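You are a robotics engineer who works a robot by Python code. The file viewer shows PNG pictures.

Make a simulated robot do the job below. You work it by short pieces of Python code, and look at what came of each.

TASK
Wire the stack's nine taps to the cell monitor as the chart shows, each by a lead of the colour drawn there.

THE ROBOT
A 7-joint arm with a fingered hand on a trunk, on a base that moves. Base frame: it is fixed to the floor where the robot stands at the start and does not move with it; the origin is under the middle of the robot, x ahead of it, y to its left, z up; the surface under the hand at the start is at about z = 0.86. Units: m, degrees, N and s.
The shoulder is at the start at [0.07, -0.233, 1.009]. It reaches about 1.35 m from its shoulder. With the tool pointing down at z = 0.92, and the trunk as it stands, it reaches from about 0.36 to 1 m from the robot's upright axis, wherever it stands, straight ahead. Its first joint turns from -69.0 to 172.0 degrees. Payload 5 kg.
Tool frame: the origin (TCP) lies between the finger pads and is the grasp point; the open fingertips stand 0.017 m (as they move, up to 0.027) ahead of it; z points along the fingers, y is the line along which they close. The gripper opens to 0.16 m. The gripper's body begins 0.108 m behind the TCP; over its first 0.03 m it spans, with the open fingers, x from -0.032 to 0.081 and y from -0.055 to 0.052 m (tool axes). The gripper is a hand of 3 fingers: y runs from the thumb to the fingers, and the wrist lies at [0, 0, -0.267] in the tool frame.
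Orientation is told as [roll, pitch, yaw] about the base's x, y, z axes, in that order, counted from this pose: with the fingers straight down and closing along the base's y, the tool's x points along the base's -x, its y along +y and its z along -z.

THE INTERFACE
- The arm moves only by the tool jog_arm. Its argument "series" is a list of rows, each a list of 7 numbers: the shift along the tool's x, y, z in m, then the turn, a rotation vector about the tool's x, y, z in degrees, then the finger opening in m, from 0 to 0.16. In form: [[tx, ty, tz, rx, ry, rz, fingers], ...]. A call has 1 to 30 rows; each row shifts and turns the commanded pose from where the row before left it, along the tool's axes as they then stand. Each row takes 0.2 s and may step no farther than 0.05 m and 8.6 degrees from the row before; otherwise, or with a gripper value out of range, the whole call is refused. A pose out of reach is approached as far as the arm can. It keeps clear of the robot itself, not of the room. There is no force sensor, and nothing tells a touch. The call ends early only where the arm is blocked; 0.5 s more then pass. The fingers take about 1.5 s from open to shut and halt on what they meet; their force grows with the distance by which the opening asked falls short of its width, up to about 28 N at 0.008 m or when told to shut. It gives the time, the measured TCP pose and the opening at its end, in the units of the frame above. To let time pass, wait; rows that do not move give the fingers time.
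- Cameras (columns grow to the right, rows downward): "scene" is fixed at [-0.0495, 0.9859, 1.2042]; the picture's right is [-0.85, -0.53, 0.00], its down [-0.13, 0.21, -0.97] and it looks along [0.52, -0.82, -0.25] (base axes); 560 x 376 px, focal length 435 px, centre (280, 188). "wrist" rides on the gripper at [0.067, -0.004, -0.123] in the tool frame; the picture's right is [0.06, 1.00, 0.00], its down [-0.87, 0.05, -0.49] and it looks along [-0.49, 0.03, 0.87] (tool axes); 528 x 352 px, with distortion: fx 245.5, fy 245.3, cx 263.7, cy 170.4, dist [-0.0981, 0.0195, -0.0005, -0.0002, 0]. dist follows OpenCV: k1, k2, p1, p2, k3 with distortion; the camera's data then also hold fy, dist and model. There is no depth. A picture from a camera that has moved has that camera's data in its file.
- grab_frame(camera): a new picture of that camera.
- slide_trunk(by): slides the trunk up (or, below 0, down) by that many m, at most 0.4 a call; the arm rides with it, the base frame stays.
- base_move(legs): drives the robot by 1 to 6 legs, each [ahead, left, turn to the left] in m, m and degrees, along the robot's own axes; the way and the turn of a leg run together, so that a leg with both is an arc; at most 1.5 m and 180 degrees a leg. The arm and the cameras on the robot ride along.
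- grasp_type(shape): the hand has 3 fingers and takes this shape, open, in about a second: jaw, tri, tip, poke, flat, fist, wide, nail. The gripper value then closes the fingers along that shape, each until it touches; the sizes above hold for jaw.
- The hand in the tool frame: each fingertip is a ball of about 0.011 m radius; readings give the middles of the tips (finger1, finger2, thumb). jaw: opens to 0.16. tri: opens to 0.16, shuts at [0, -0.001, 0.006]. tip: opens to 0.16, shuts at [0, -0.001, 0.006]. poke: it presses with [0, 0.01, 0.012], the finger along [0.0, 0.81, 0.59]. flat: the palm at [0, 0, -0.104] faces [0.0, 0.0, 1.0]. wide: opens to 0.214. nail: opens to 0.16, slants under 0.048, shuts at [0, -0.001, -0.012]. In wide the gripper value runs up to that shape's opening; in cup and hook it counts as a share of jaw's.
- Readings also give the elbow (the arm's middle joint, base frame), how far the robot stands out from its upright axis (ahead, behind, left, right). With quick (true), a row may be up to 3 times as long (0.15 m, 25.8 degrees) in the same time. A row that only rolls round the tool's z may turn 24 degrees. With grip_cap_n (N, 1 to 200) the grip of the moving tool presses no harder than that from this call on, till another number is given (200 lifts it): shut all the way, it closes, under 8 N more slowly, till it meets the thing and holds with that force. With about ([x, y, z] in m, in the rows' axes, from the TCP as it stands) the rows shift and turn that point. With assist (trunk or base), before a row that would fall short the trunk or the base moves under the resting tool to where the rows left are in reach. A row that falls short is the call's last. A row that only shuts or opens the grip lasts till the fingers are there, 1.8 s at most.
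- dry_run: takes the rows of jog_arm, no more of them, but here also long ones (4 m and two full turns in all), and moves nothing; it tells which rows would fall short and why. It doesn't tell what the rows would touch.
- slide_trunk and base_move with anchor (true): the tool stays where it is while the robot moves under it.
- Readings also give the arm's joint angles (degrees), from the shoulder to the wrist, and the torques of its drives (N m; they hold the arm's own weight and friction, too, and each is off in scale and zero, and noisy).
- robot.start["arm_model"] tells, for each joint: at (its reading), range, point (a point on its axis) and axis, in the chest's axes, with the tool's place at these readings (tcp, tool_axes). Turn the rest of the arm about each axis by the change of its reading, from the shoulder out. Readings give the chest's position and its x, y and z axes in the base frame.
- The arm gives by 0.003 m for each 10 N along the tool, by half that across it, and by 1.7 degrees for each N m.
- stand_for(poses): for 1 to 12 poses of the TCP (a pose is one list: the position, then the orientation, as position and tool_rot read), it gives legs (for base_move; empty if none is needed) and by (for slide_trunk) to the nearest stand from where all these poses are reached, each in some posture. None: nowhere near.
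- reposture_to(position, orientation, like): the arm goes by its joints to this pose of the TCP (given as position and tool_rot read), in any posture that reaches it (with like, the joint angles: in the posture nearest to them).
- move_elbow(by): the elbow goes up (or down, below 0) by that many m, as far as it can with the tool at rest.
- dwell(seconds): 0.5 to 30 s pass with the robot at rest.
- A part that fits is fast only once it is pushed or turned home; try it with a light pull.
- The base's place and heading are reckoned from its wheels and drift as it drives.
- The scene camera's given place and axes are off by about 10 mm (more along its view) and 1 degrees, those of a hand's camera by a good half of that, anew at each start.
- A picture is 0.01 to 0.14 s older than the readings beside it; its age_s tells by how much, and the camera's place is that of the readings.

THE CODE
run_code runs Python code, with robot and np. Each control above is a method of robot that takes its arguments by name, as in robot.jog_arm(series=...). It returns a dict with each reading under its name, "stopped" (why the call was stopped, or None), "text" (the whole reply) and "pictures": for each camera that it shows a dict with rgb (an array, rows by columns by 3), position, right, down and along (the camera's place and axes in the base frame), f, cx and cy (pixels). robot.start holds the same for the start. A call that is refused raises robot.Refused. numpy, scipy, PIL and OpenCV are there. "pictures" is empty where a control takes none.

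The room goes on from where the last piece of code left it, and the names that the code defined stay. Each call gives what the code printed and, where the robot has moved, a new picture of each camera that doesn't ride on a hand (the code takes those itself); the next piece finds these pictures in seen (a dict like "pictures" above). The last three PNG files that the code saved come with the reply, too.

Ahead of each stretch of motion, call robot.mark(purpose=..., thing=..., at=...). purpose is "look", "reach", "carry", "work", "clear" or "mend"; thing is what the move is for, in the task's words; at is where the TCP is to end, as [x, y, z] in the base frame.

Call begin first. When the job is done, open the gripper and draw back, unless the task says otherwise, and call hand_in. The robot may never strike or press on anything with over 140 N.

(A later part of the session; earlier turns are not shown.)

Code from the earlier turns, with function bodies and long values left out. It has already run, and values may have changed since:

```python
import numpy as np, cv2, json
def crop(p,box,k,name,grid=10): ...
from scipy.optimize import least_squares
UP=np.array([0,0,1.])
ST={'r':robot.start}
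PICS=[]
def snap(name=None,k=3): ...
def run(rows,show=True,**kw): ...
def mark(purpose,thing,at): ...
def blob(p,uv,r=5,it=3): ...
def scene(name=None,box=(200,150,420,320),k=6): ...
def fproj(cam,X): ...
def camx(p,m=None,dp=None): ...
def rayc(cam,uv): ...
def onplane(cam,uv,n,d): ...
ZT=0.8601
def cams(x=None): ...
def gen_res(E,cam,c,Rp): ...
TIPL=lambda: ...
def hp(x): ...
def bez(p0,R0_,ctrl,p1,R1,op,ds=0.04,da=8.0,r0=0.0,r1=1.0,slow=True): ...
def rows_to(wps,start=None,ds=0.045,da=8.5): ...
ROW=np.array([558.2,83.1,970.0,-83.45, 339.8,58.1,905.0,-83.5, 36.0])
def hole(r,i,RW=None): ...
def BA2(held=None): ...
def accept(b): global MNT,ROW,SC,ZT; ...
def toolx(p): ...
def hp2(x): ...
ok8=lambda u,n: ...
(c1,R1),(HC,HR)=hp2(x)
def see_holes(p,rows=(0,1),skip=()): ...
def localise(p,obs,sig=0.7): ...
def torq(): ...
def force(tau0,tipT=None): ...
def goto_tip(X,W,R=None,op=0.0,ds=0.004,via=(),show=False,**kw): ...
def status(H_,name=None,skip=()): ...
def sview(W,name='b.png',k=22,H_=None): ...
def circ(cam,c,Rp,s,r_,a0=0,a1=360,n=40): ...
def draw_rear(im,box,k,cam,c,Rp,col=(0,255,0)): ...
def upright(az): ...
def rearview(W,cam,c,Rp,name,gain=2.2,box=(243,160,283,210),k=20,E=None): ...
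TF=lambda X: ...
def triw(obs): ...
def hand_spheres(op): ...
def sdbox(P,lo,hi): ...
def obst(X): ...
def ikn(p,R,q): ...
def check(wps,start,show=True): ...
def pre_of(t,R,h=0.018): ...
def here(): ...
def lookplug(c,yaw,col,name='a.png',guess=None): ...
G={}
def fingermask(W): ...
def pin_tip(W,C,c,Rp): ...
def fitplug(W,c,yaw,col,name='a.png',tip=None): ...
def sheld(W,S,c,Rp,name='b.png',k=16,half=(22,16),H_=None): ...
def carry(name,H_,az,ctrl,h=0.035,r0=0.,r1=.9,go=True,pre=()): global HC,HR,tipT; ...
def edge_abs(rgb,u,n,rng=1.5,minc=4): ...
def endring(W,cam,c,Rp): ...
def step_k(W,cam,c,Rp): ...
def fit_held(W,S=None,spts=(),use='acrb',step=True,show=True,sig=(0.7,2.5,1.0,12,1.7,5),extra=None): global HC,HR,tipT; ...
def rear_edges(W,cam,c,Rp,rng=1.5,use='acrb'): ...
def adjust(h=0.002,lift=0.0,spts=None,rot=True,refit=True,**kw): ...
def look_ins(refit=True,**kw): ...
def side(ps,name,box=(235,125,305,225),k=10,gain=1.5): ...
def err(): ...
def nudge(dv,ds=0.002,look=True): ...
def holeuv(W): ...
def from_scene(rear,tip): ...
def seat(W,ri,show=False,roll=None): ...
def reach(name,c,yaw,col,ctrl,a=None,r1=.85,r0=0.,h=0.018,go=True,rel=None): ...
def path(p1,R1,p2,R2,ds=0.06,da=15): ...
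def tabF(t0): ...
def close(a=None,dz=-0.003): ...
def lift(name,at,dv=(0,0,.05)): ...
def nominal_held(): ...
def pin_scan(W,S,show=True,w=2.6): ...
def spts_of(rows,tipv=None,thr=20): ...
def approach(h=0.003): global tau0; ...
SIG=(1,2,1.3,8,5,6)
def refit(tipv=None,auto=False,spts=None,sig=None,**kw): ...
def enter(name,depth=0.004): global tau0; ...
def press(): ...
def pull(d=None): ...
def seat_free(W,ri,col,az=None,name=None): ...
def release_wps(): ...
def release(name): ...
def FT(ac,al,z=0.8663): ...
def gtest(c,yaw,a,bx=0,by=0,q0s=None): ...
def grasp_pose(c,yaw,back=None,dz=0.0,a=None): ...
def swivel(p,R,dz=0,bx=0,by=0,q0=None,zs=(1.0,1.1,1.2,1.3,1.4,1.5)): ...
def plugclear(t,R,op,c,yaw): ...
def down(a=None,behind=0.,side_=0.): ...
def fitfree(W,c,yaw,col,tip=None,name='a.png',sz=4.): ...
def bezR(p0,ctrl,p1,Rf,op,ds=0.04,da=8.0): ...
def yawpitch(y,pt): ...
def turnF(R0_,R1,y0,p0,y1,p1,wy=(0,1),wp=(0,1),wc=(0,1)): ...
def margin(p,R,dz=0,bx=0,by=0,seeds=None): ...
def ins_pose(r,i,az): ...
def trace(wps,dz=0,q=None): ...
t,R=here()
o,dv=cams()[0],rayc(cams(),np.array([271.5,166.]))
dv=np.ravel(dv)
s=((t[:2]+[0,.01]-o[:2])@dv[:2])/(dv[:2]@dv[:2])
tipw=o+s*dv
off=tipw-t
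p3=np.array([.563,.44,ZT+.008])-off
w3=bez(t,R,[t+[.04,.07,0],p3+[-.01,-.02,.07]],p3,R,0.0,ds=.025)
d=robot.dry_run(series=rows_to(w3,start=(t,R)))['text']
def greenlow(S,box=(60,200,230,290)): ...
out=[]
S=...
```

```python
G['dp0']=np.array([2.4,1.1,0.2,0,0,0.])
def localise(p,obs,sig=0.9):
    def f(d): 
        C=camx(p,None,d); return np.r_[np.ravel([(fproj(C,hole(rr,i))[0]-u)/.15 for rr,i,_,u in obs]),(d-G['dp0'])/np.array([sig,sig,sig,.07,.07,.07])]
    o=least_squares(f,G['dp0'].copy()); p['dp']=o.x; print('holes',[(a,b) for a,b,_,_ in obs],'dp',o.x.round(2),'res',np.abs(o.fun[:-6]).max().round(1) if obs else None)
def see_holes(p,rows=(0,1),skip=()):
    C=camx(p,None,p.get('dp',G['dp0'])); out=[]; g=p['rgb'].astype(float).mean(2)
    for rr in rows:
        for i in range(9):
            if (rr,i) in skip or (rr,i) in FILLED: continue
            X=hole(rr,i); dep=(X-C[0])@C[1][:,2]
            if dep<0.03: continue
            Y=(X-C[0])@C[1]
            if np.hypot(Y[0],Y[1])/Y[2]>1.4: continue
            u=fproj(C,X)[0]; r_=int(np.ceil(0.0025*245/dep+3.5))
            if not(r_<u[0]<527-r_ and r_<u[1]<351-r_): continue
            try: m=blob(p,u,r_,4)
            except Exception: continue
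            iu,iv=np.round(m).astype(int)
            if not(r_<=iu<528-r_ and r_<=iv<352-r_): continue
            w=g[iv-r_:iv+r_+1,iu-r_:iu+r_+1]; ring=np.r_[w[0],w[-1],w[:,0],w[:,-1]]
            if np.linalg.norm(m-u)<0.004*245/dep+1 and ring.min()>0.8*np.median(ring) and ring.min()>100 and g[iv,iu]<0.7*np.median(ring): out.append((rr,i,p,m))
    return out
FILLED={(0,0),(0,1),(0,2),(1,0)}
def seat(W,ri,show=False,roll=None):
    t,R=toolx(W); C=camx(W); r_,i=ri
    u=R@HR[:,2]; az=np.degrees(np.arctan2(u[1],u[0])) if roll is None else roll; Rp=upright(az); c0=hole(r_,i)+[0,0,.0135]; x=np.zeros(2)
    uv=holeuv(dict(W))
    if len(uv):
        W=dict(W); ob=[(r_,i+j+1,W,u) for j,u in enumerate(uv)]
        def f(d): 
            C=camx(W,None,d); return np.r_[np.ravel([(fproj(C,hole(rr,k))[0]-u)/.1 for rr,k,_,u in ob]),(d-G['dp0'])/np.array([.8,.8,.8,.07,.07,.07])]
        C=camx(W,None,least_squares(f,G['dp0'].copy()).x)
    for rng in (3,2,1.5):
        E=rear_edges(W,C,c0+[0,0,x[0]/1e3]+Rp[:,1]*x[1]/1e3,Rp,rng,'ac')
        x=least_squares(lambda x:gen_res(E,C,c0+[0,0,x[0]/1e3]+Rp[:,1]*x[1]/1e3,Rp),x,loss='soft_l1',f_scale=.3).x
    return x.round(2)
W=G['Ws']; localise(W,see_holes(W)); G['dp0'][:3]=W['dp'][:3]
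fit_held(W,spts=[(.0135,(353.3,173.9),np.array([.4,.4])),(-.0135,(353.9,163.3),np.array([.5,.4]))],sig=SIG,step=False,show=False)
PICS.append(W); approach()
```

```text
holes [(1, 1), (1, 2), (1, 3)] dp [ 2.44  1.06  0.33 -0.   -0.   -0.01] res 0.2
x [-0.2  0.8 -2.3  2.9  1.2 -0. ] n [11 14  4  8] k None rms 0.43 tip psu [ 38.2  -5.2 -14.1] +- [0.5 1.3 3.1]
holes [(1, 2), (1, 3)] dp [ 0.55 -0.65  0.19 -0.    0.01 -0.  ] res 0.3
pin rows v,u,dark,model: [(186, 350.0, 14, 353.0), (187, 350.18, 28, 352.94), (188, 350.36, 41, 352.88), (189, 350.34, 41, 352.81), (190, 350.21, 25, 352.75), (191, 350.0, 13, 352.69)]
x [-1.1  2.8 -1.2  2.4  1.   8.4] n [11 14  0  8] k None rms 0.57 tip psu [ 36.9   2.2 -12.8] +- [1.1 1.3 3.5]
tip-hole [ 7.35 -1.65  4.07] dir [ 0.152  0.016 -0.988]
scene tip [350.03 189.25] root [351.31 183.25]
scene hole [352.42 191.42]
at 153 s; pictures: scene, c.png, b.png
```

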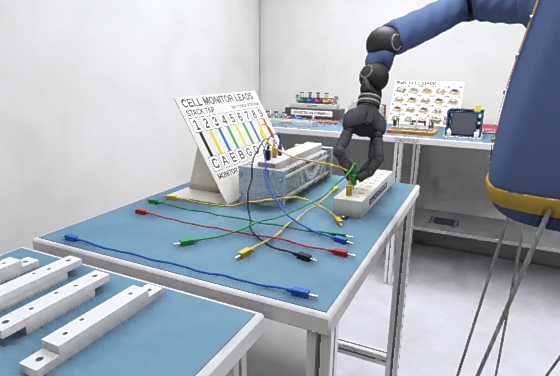

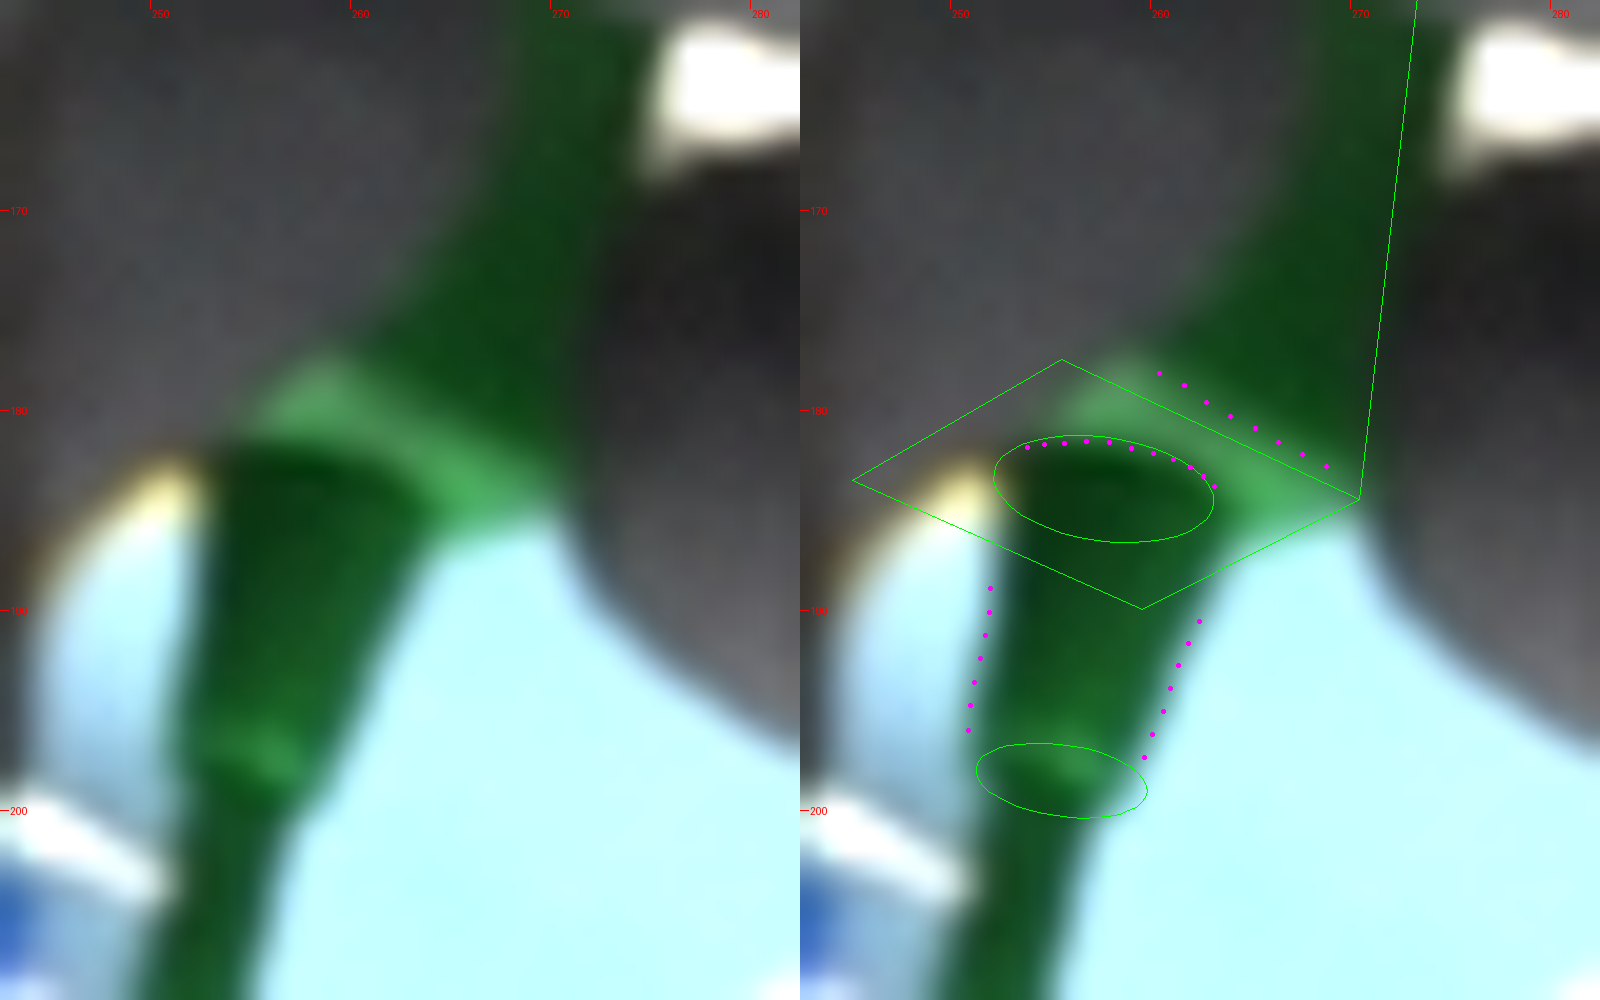

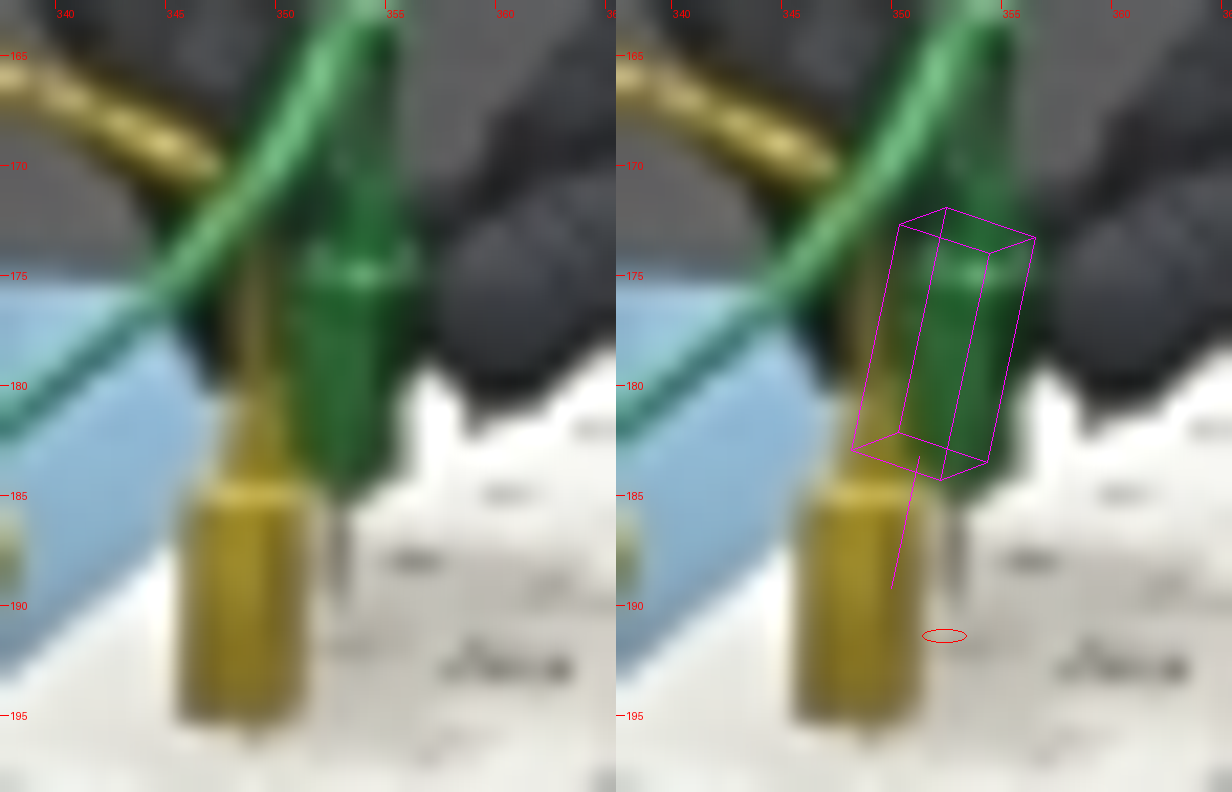

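```python
G['dp0']=np.array([1.3,0.2,0.2,0,0,0.]); G['x']=np.array([-0.2,0.8,-2.3,2.9,1.2,0.])
g=G['Sa']['rgb'].astype(float)@[.3,.59,.11]; print(g[184:194,350:357].round())
refit(spts=[(.020,(352.95,187),np.array([.35,99])),(.026,(352.85,189),np.array([.35,99])),(.0295,(352.8,190.3),np.array([.6,.5])),(-.0135,(353.9,174.5),np.array([.5,.4]))])
```

```text
[[119. 110.  85.  74.  64. 101. 178.]
 [167. 155. 136.  90. 123. 209. 249.]
 [119. 133. 163. 138. 217. 237. 236.]
 [107. 125. 158. 128. 204. 215. 207.]
 [104. 116. 149. 132. 192. 179. 147.]
 [101. 115. 157. 143. 192. 191. 187.]
 [102. 117. 181. 165. 187. 185. 189.]
 [100. 118. 185. 180. 176. 178. 182.]
 [105. 119. 171. 164. 164. 176. 182.]
 [108. 124. 186. 186. 183. 190. 193.]]
pin rows v,u,dark,model: [(185, 353.11, 115, 350.93), (186, 350.0, 17, 350.72), (187, 350.18, 28, 350.51), (188, 350.31, 47, 350.3), (189, 350.34, 41, 350.08), (190, 350.21, 25, 349.87)]
x [-0.   0.7 -2.6 -0.8  0.6  0.2] n [11 14  3  7] k None rms 0.52 tip psu [ 38.4  -5.2 -14. ] +- [0.7 1.  2.7]
tip-hole [-0.12 -1.37  2.54] dir [ 0.012 -0.007 -1.   ]
scene tip [352.74 190.32] root [353.13 184.14]
scene hole [352.42 191.42]
at 153 s; pictures: c.png, b.png
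```

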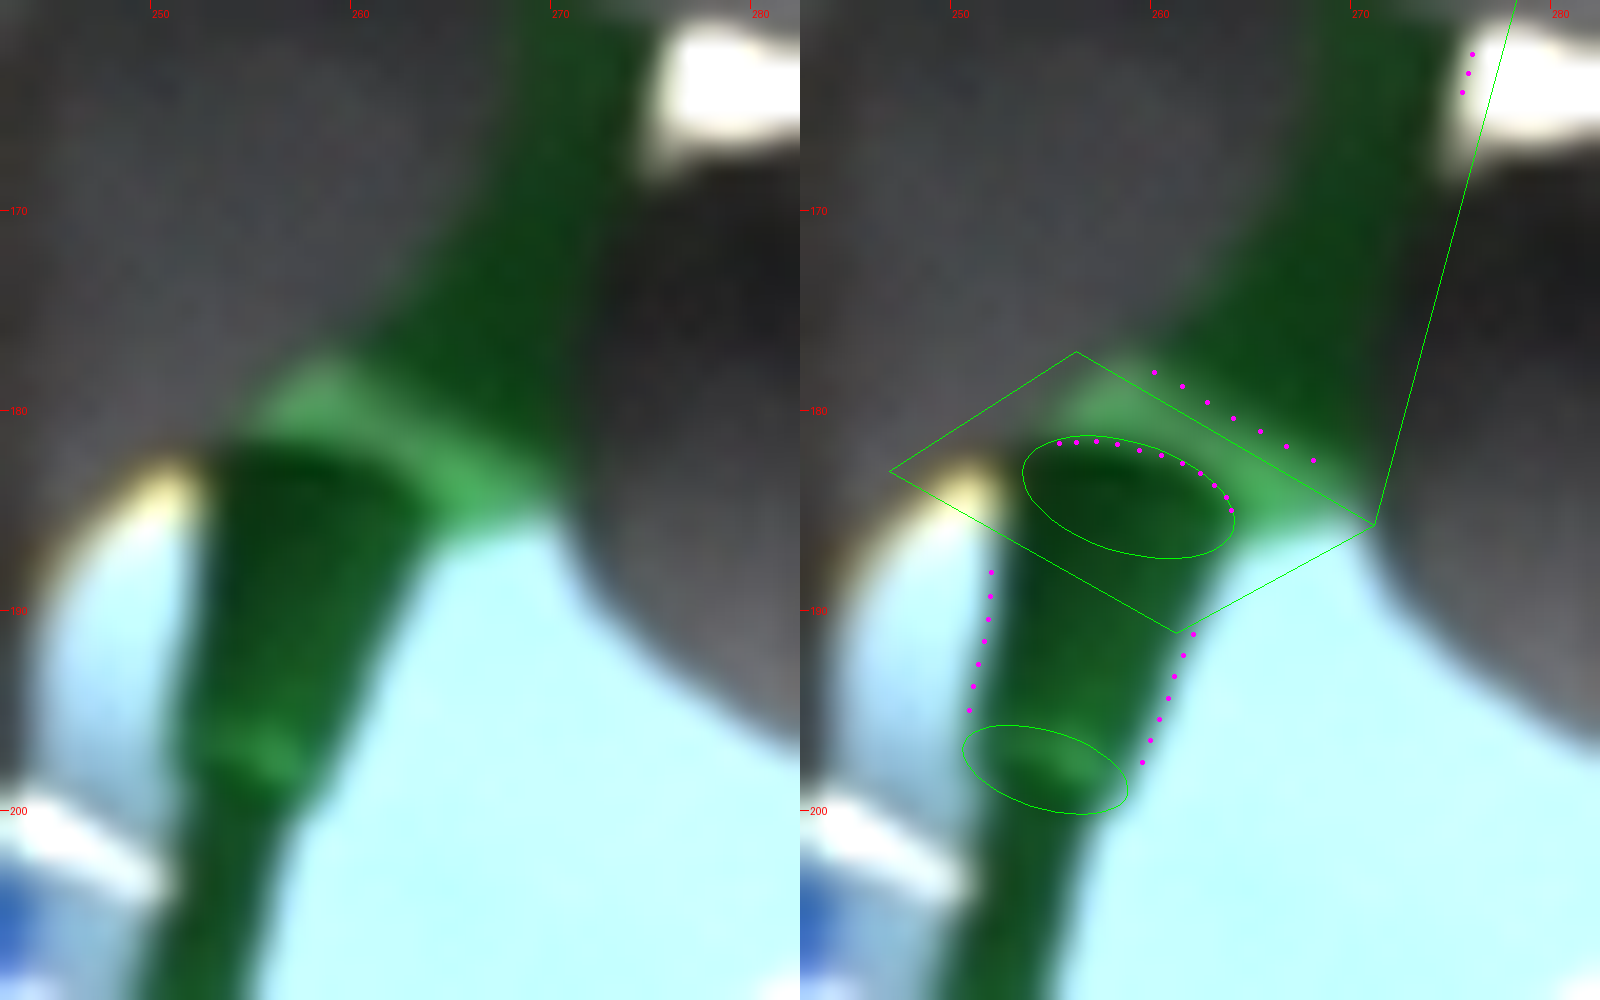

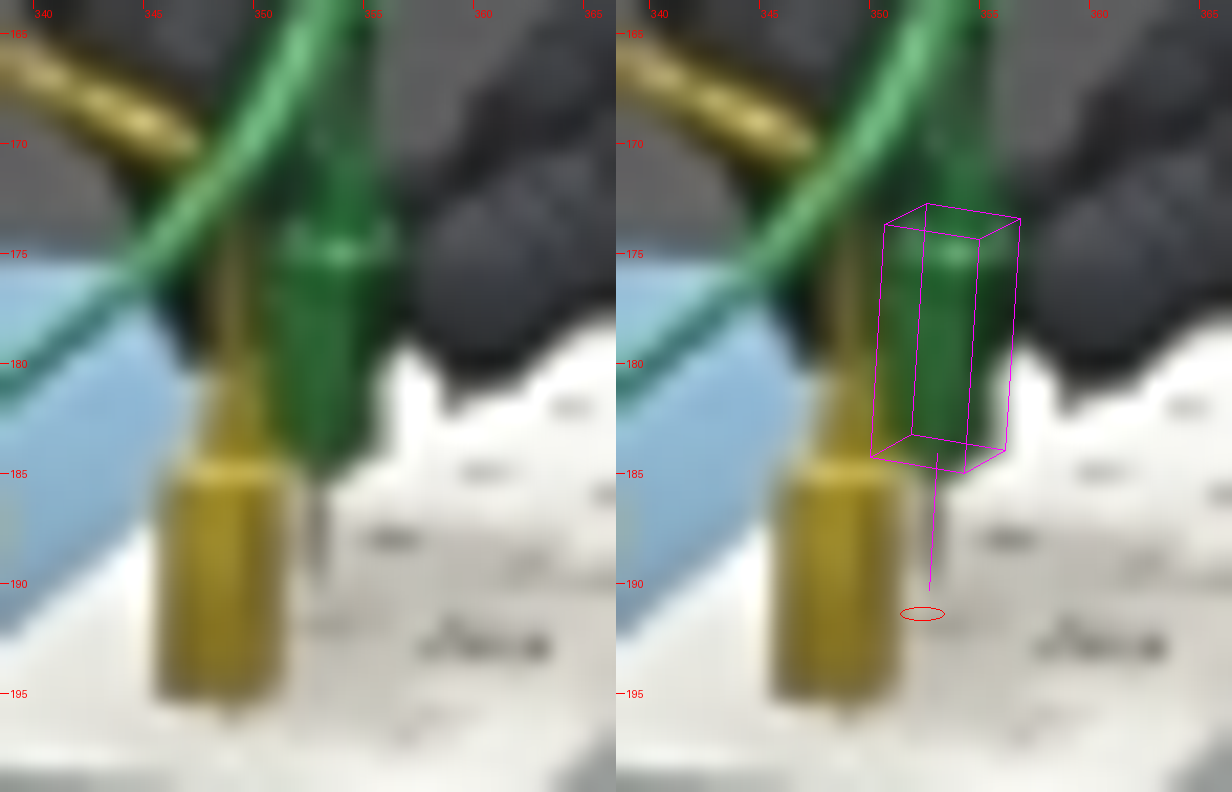

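```python
W=enter('green lead, plug into socket B')
```

```text
holes [(1, 2), (1, 3)] dp [-0.73  0.48  0.73  0.    0.01  0.01] res 0.7
tip-hole [ 0.48 -0.07 -1.5 ] F [-0.2  0.   7.9] tips y [ 0.      0.014  -0.0088]
scene tip [352.22 191.97] root [352.62 185.78]
scene hole [352.42 191.42]
at 156 s; pictures: scene, b.png, c.png
```

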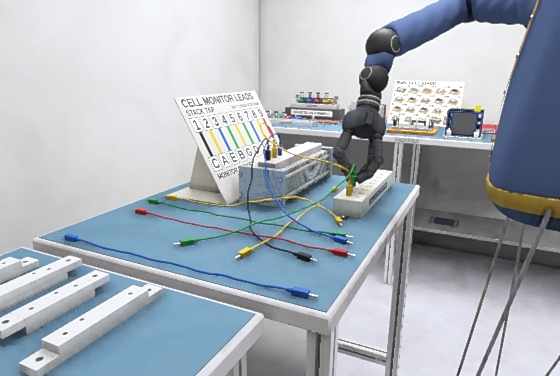

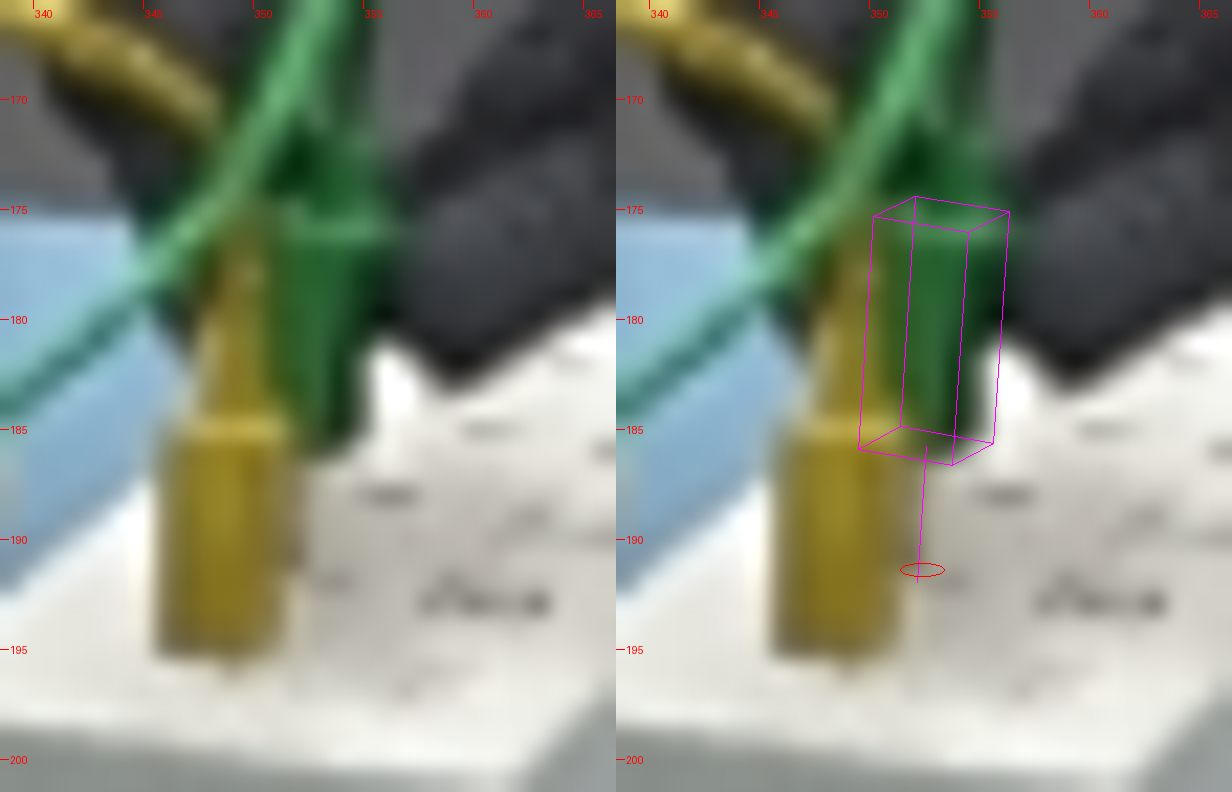

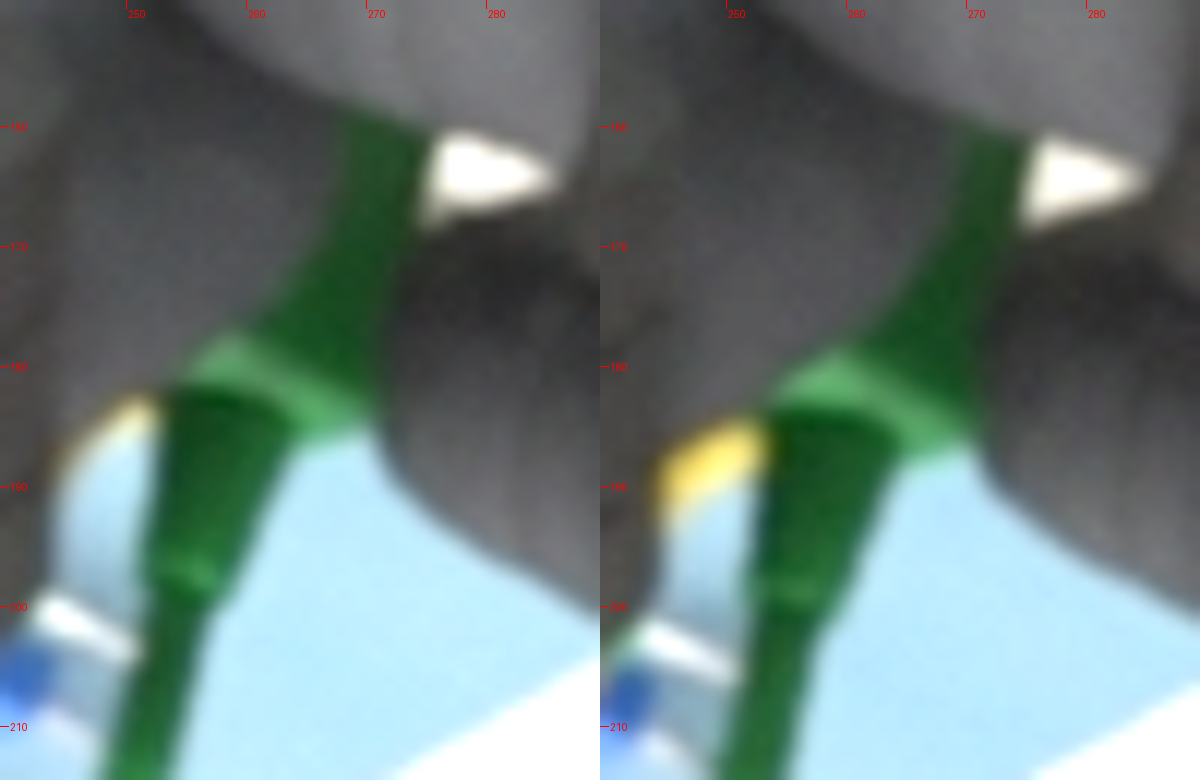

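```python
def sceneN(n=6):
    L=[scene() for _ in range(n)]; S=dict(L[-1]); S['f32']=np.mean([p['rgb'].astype(float) for p in L],0); S['rgb']=S['f32'].round().astype(np.uint8); return S
S=sceneN(8)
def sblob(S,u,rx=3,ry=1):
    g=S['rgb'].astype(float).mean(2); iu,iv=int(round(u[0])),int(round(u[1])); w=g[iv-ry-1:iv+ry+2,iu-rx-1:iu+rx+2]; bg=np.percentile(w,70); d=np.clip(bg-w-8,0,None)[1:-1,1:-1]; yy,xx=np.mgrid[iv-ry:iv+ry+1,iu-rx:iu+rx+1]
    return np.array([(d*xx).sum(),(d*yy).sum()])/max(d.sum(),1e-6)
for i in range(1,7):
    u=fproj(cams(),hole(1,i))[0]; print(i,u.round(2),sblob(G['Ss'],u).round(2),sblob(S,u).round(2))
g=S['f32']@[.3,.59,.11]; print(g[185:195,349:358].round()); print((S['f32'][185:195,349:358,0]-S['f32'][185:195,349:358,2]).round())
def boost(S,box,k,name,lo=60,hi=230):
    S2=dict(S); S2['rgb']=np.clip((S['rgb'].astype(float)-lo)/(hi-lo)*255,0,255).astype(np.uint8); return crop(S2,box,k,name,grid=5)
boost(S,(340,176,366,200),40,'b.png')
```

```text
1 [352.42 191.42] [350.08 191.04] [350.41 190.98]
2 [356.52 187.96] [356.14 188.09] [355.87 188.23]
3 [360.39 184.69] [360.67 185.  ] [360.12 185.14]
4 [364.06 181.59] [364.37 182.  ] [361.88 181.42]
5 [367.54 178.65] [367.7 179. ] [366.69 178.49]
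6 [370.84 175.86] [370.76 176.  ] [369.88 175.88]
[[158. 168. 152.  95.  67.  45. 120. 236. 235.]
 [126. 118. 122.  95.  83. 111. 195. 240. 228.]
 [124. 110. 122. 125. 161. 196. 199. 221. 216.]
 [126. 113. 122. 126. 168. 184. 168. 147. 154.]
 [126. 111. 118. 130. 168. 176. 180. 181. 183.]
 [123. 111. 114. 121. 164. 171. 178. 182. 179.]
 [117. 109. 110. 116. 163. 167. 175. 179. 182.]
 [112. 111. 122. 156. 152. 152. 171. 181. 186.]
 [114. 115. 127. 179. 173. 173. 178. 185. 185.]
 [110. 115. 131. 180. 177. 179. 186. 187. 191.]]
[[111. 108.  82.  45.  16.   5.   6.   8.   8.]
 [114. 106.  82.  48.  20.  10.   8.   9.  10.]
 [112. 101.  76.  45.  22.  13.  11.  10.  10.]
 [110.  98.  72.  42.  21.  14.  12.  11.  10.]
 [108.  95.  70.  39.  20.  14.  12.  12.  12.]
 [106.  94.  67.  36.  18.  13.  12.  12.  12.]
 [104.  92.  65.  34.  17.  12.  12.  12.  12.]
 [103.  91.  63.  33.  16.  12.  12.  12.  12.]
 [100.  88.  60.  30.  15.  12.  12.  12.  12.]
 [ 86.  76.  52.  27.  14.  12.  12.  12.  12.]]
at 156 s; pictures: b.png
```

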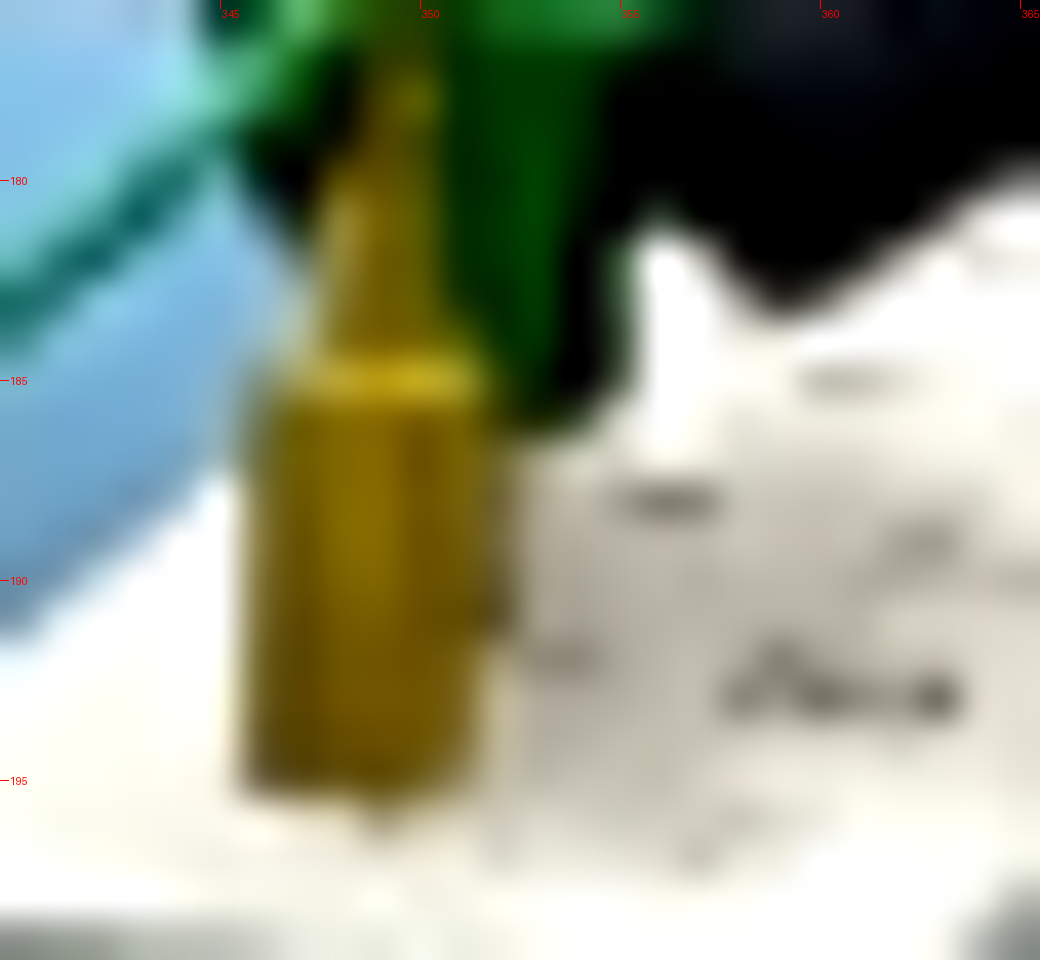

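```python
W=G['Wa']; t,R=toolx(W); H_=G['H']
ex=lambda c_,R_:[((t+R@(c_+R_@TIPL()))[2]-H_[2])*1e3/.6]
refit(spts=[(.020,(352.1-.2,188),np.array([.35,99])),(.028,(351.8-.2,191),np.array([.35,99]))],extra=ex,sig=(1.5,2,1.5,8,5,6))
```

```text
pin rows v,u,dark,model: [(187, 350.35, 25, 352.54), (188, 350.32, 20, 352.47), (189, 350.42, 26, 352.41), (190, 350.49, 18, 352.34), (191, 350.53, 8, 352.28), (192, 350.0, 0, 352.22), (193, 350.0, 0, 352.15)]
x [-1.7  1.  -1.4  4.9  0.4  2.7] n [11 14  3  8] k None rms 0.43 tip psu [ 36.7  -3.3 -12.7] +- [0.6 1.3 3.2]
tip-hole [ 2.5  -1.14  0.16] dir [ 0.055 -0.003 -0.998]
scene tip [351.67 191.1 ] root [352.33 184.97]
scene hole [352.42 191.42]
at 156 s; pictures: c.png, b.png
```

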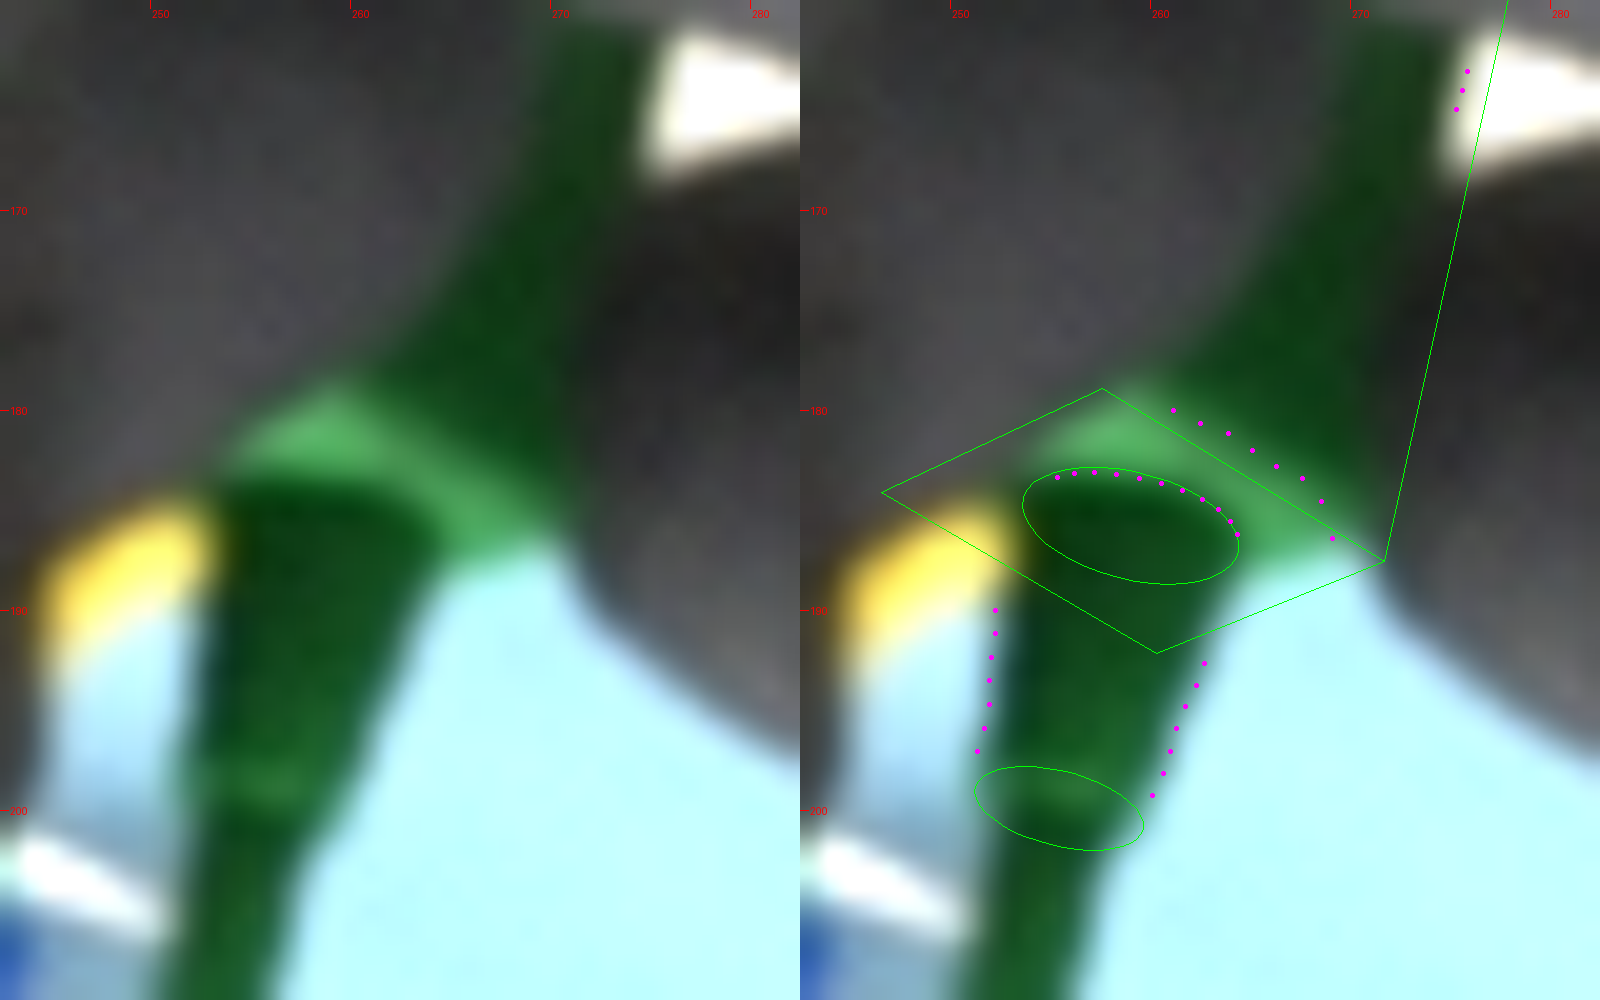

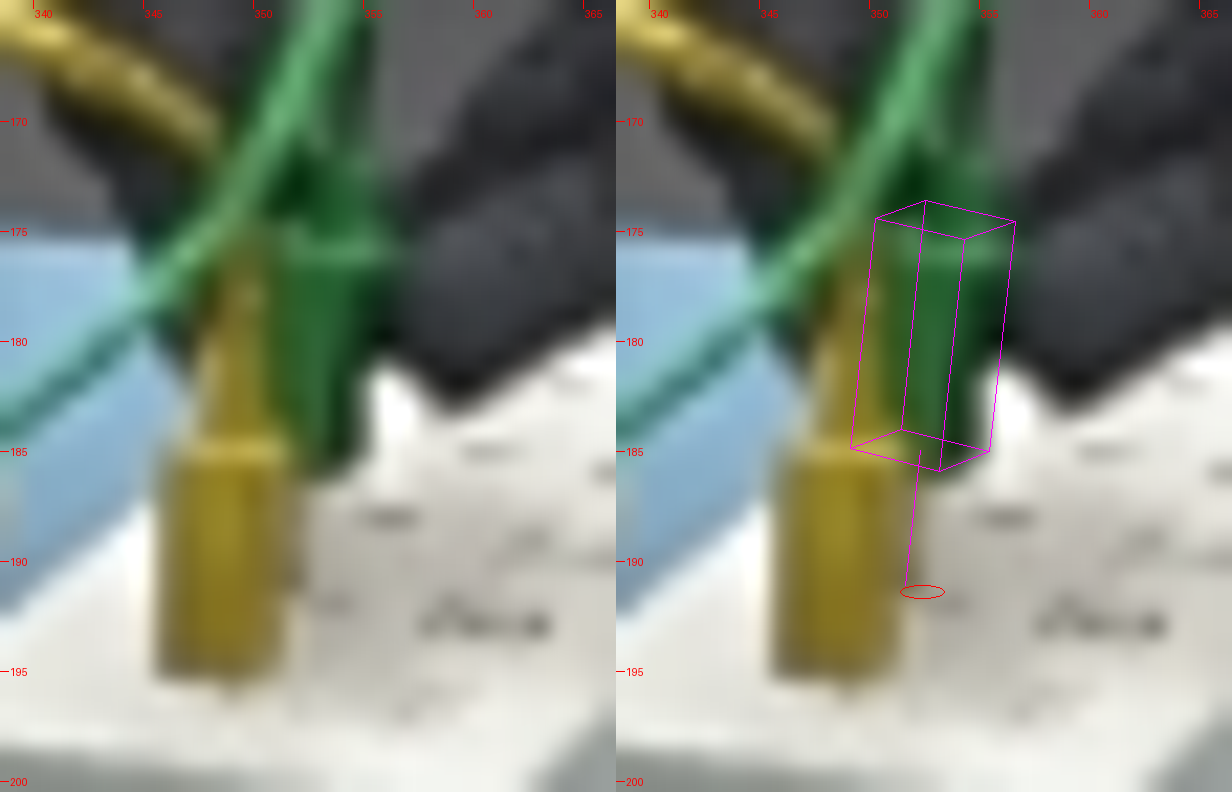

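```python
def shift(*dvs,ds=.003):
    t,R=here(); P=t+np.cumsum(np.array(dvs,float),0)/1e3; run(rows_to([(p,R,0.0,ds) for p in P],start=(t,R)),False); return look_ins()
mark('mend','green lead, pin beside socket B',here()[0]+[-.002,0,-.016])
W=shift([0,0,4.0],[-2.0,-0.2,0.3],ds=.004); S=sceneN(4); boost(S,(340,176,366,200),40,'a.png'); print((S['f32']@[.3,.59,.11])[185:194,350:357].round())
```

```text
holes [(1, 2), (1, 3)] dp [ 0.41 -1.08 -0.1   0.    0.    0.02] res 0.5
tip-hole [-0.06 -0.42  3.05] F [ 0.4 -0.2 -0.7] tips y [ 0.0007  0.014  -0.0103]
scene tip [352.57 190.21] root [353.25 184.06]
scene hole [352.42 191.42]
[[171. 156. 111.  77.  87. 130. 222.]
 [118. 137. 184. 130. 180. 238. 241.]
 [105. 128. 186. 135. 190. 209. 217.]
 [109. 125. 174. 142. 193. 176. 148.]
 [108. 118. 166. 148. 191. 191. 187.]
 [108. 120. 171. 159. 187. 188. 187.]
 [106. 117. 174. 177. 177. 179. 180.]
 [109. 117. 166. 160. 158. 170. 179.]
 [114. 127. 184. 183. 178. 182. 190.]]
at 157 s; pictures: scene, b.png, c.png, a.png
```

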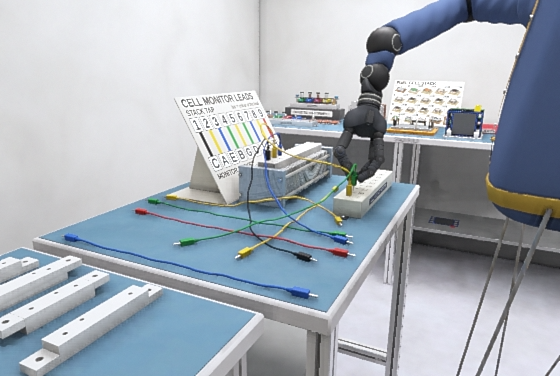

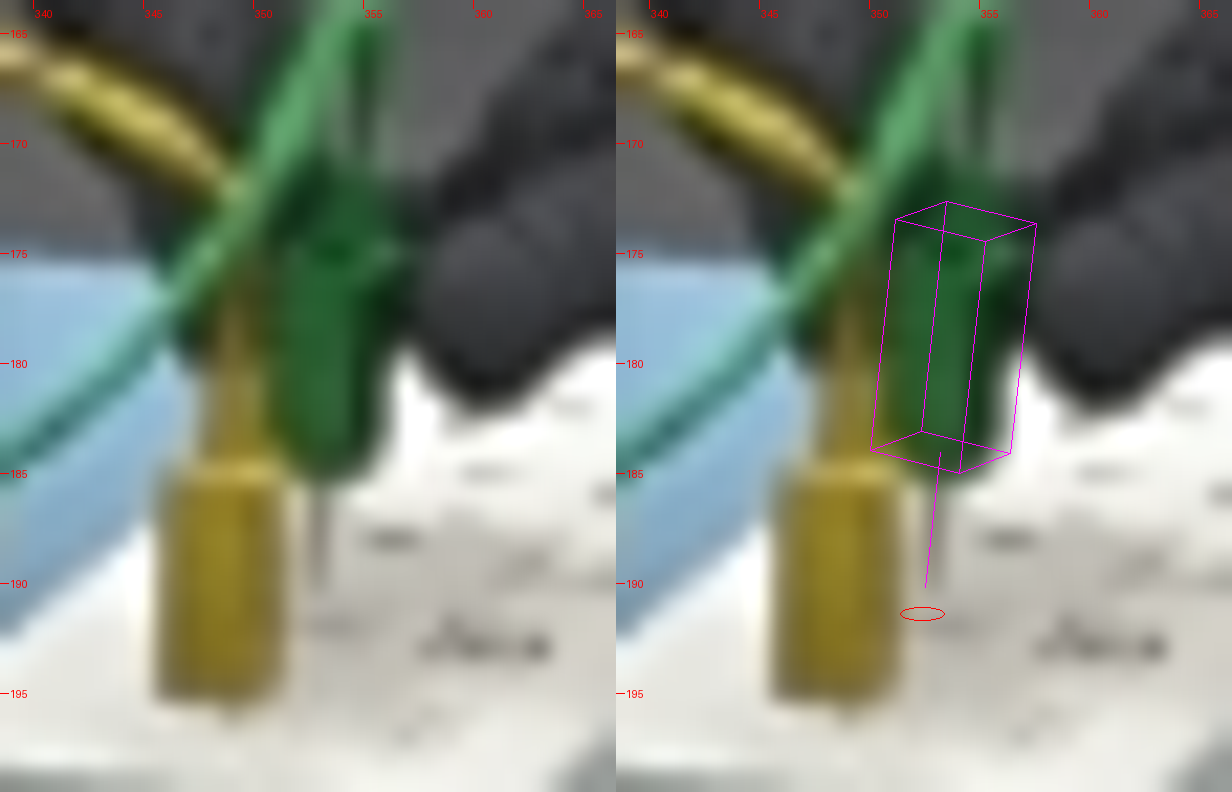

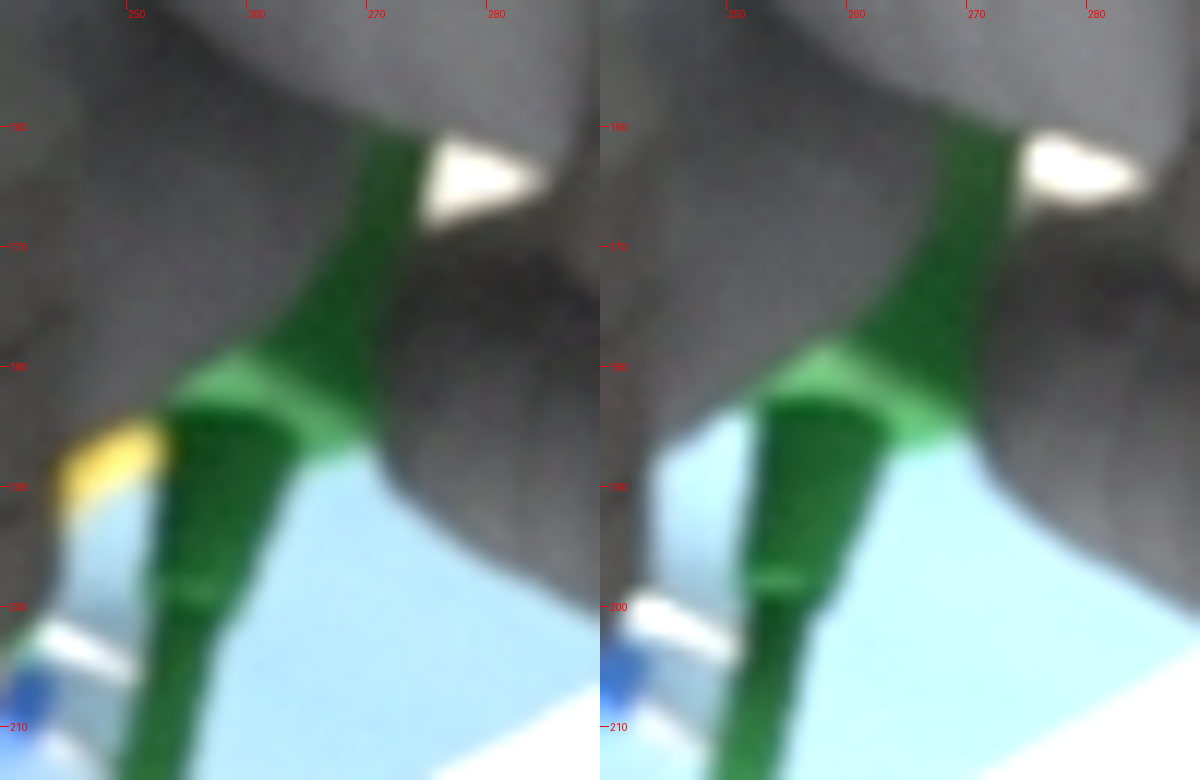

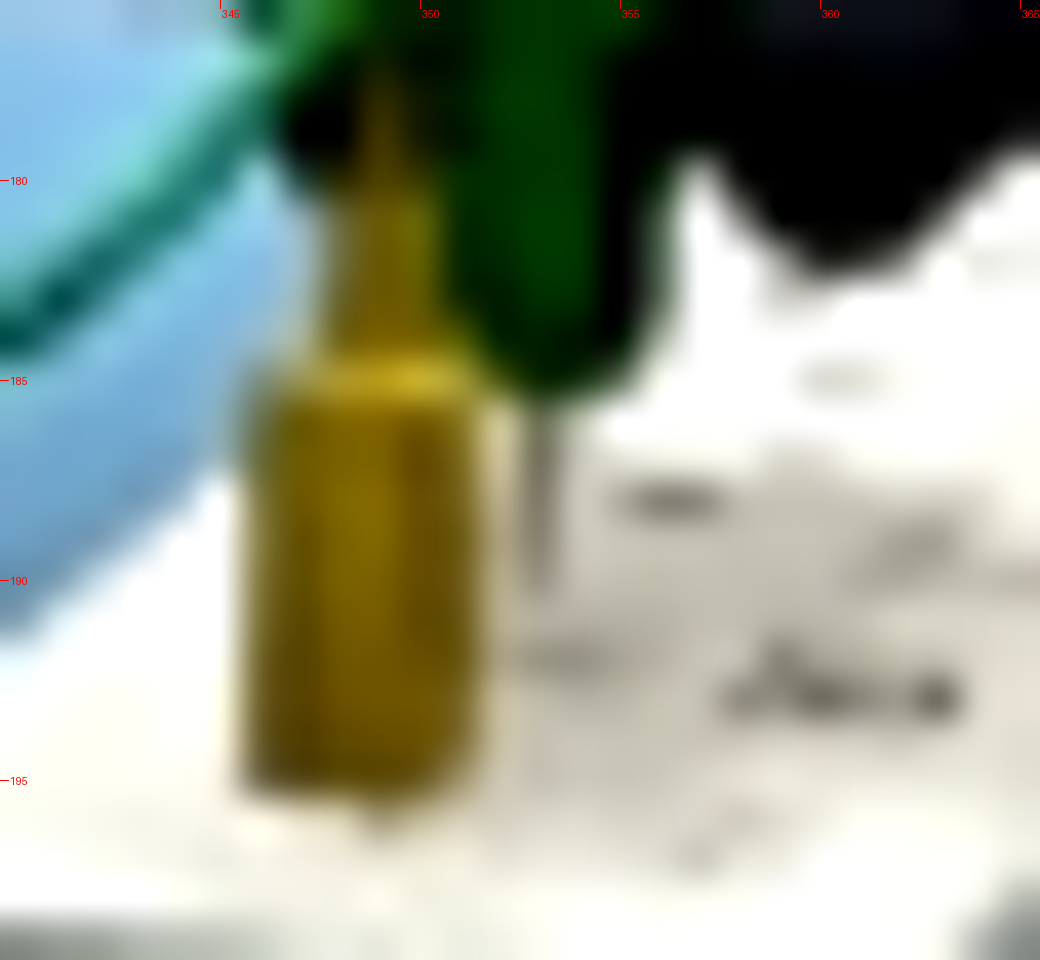

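```python
mark('work','green lead, plug into socket B',here()[0]+[0,0,-.019])
tau0=torq(); W=shift([0,0,-6.0],ds=.002); S=sceneN(4); boost(S,(340,176,366,200),40,'a.png')
```

```text
holes [(1, 2), (1, 3)] dp [-0.5   0.18 -0.18  0.    0.01  0.02] res 1.0
tip-hole [ 0.71 -1.   -3.1 ] F [-1.8  0.6  2.8] tips y [ 0.0002  0.014  -0.0103]
scene tip [352.25 192.48] root [352.91 186.36]
scene hole [352.42 191.42]
at 158 s; pictures: scene, b.png, c.png, a.png
```

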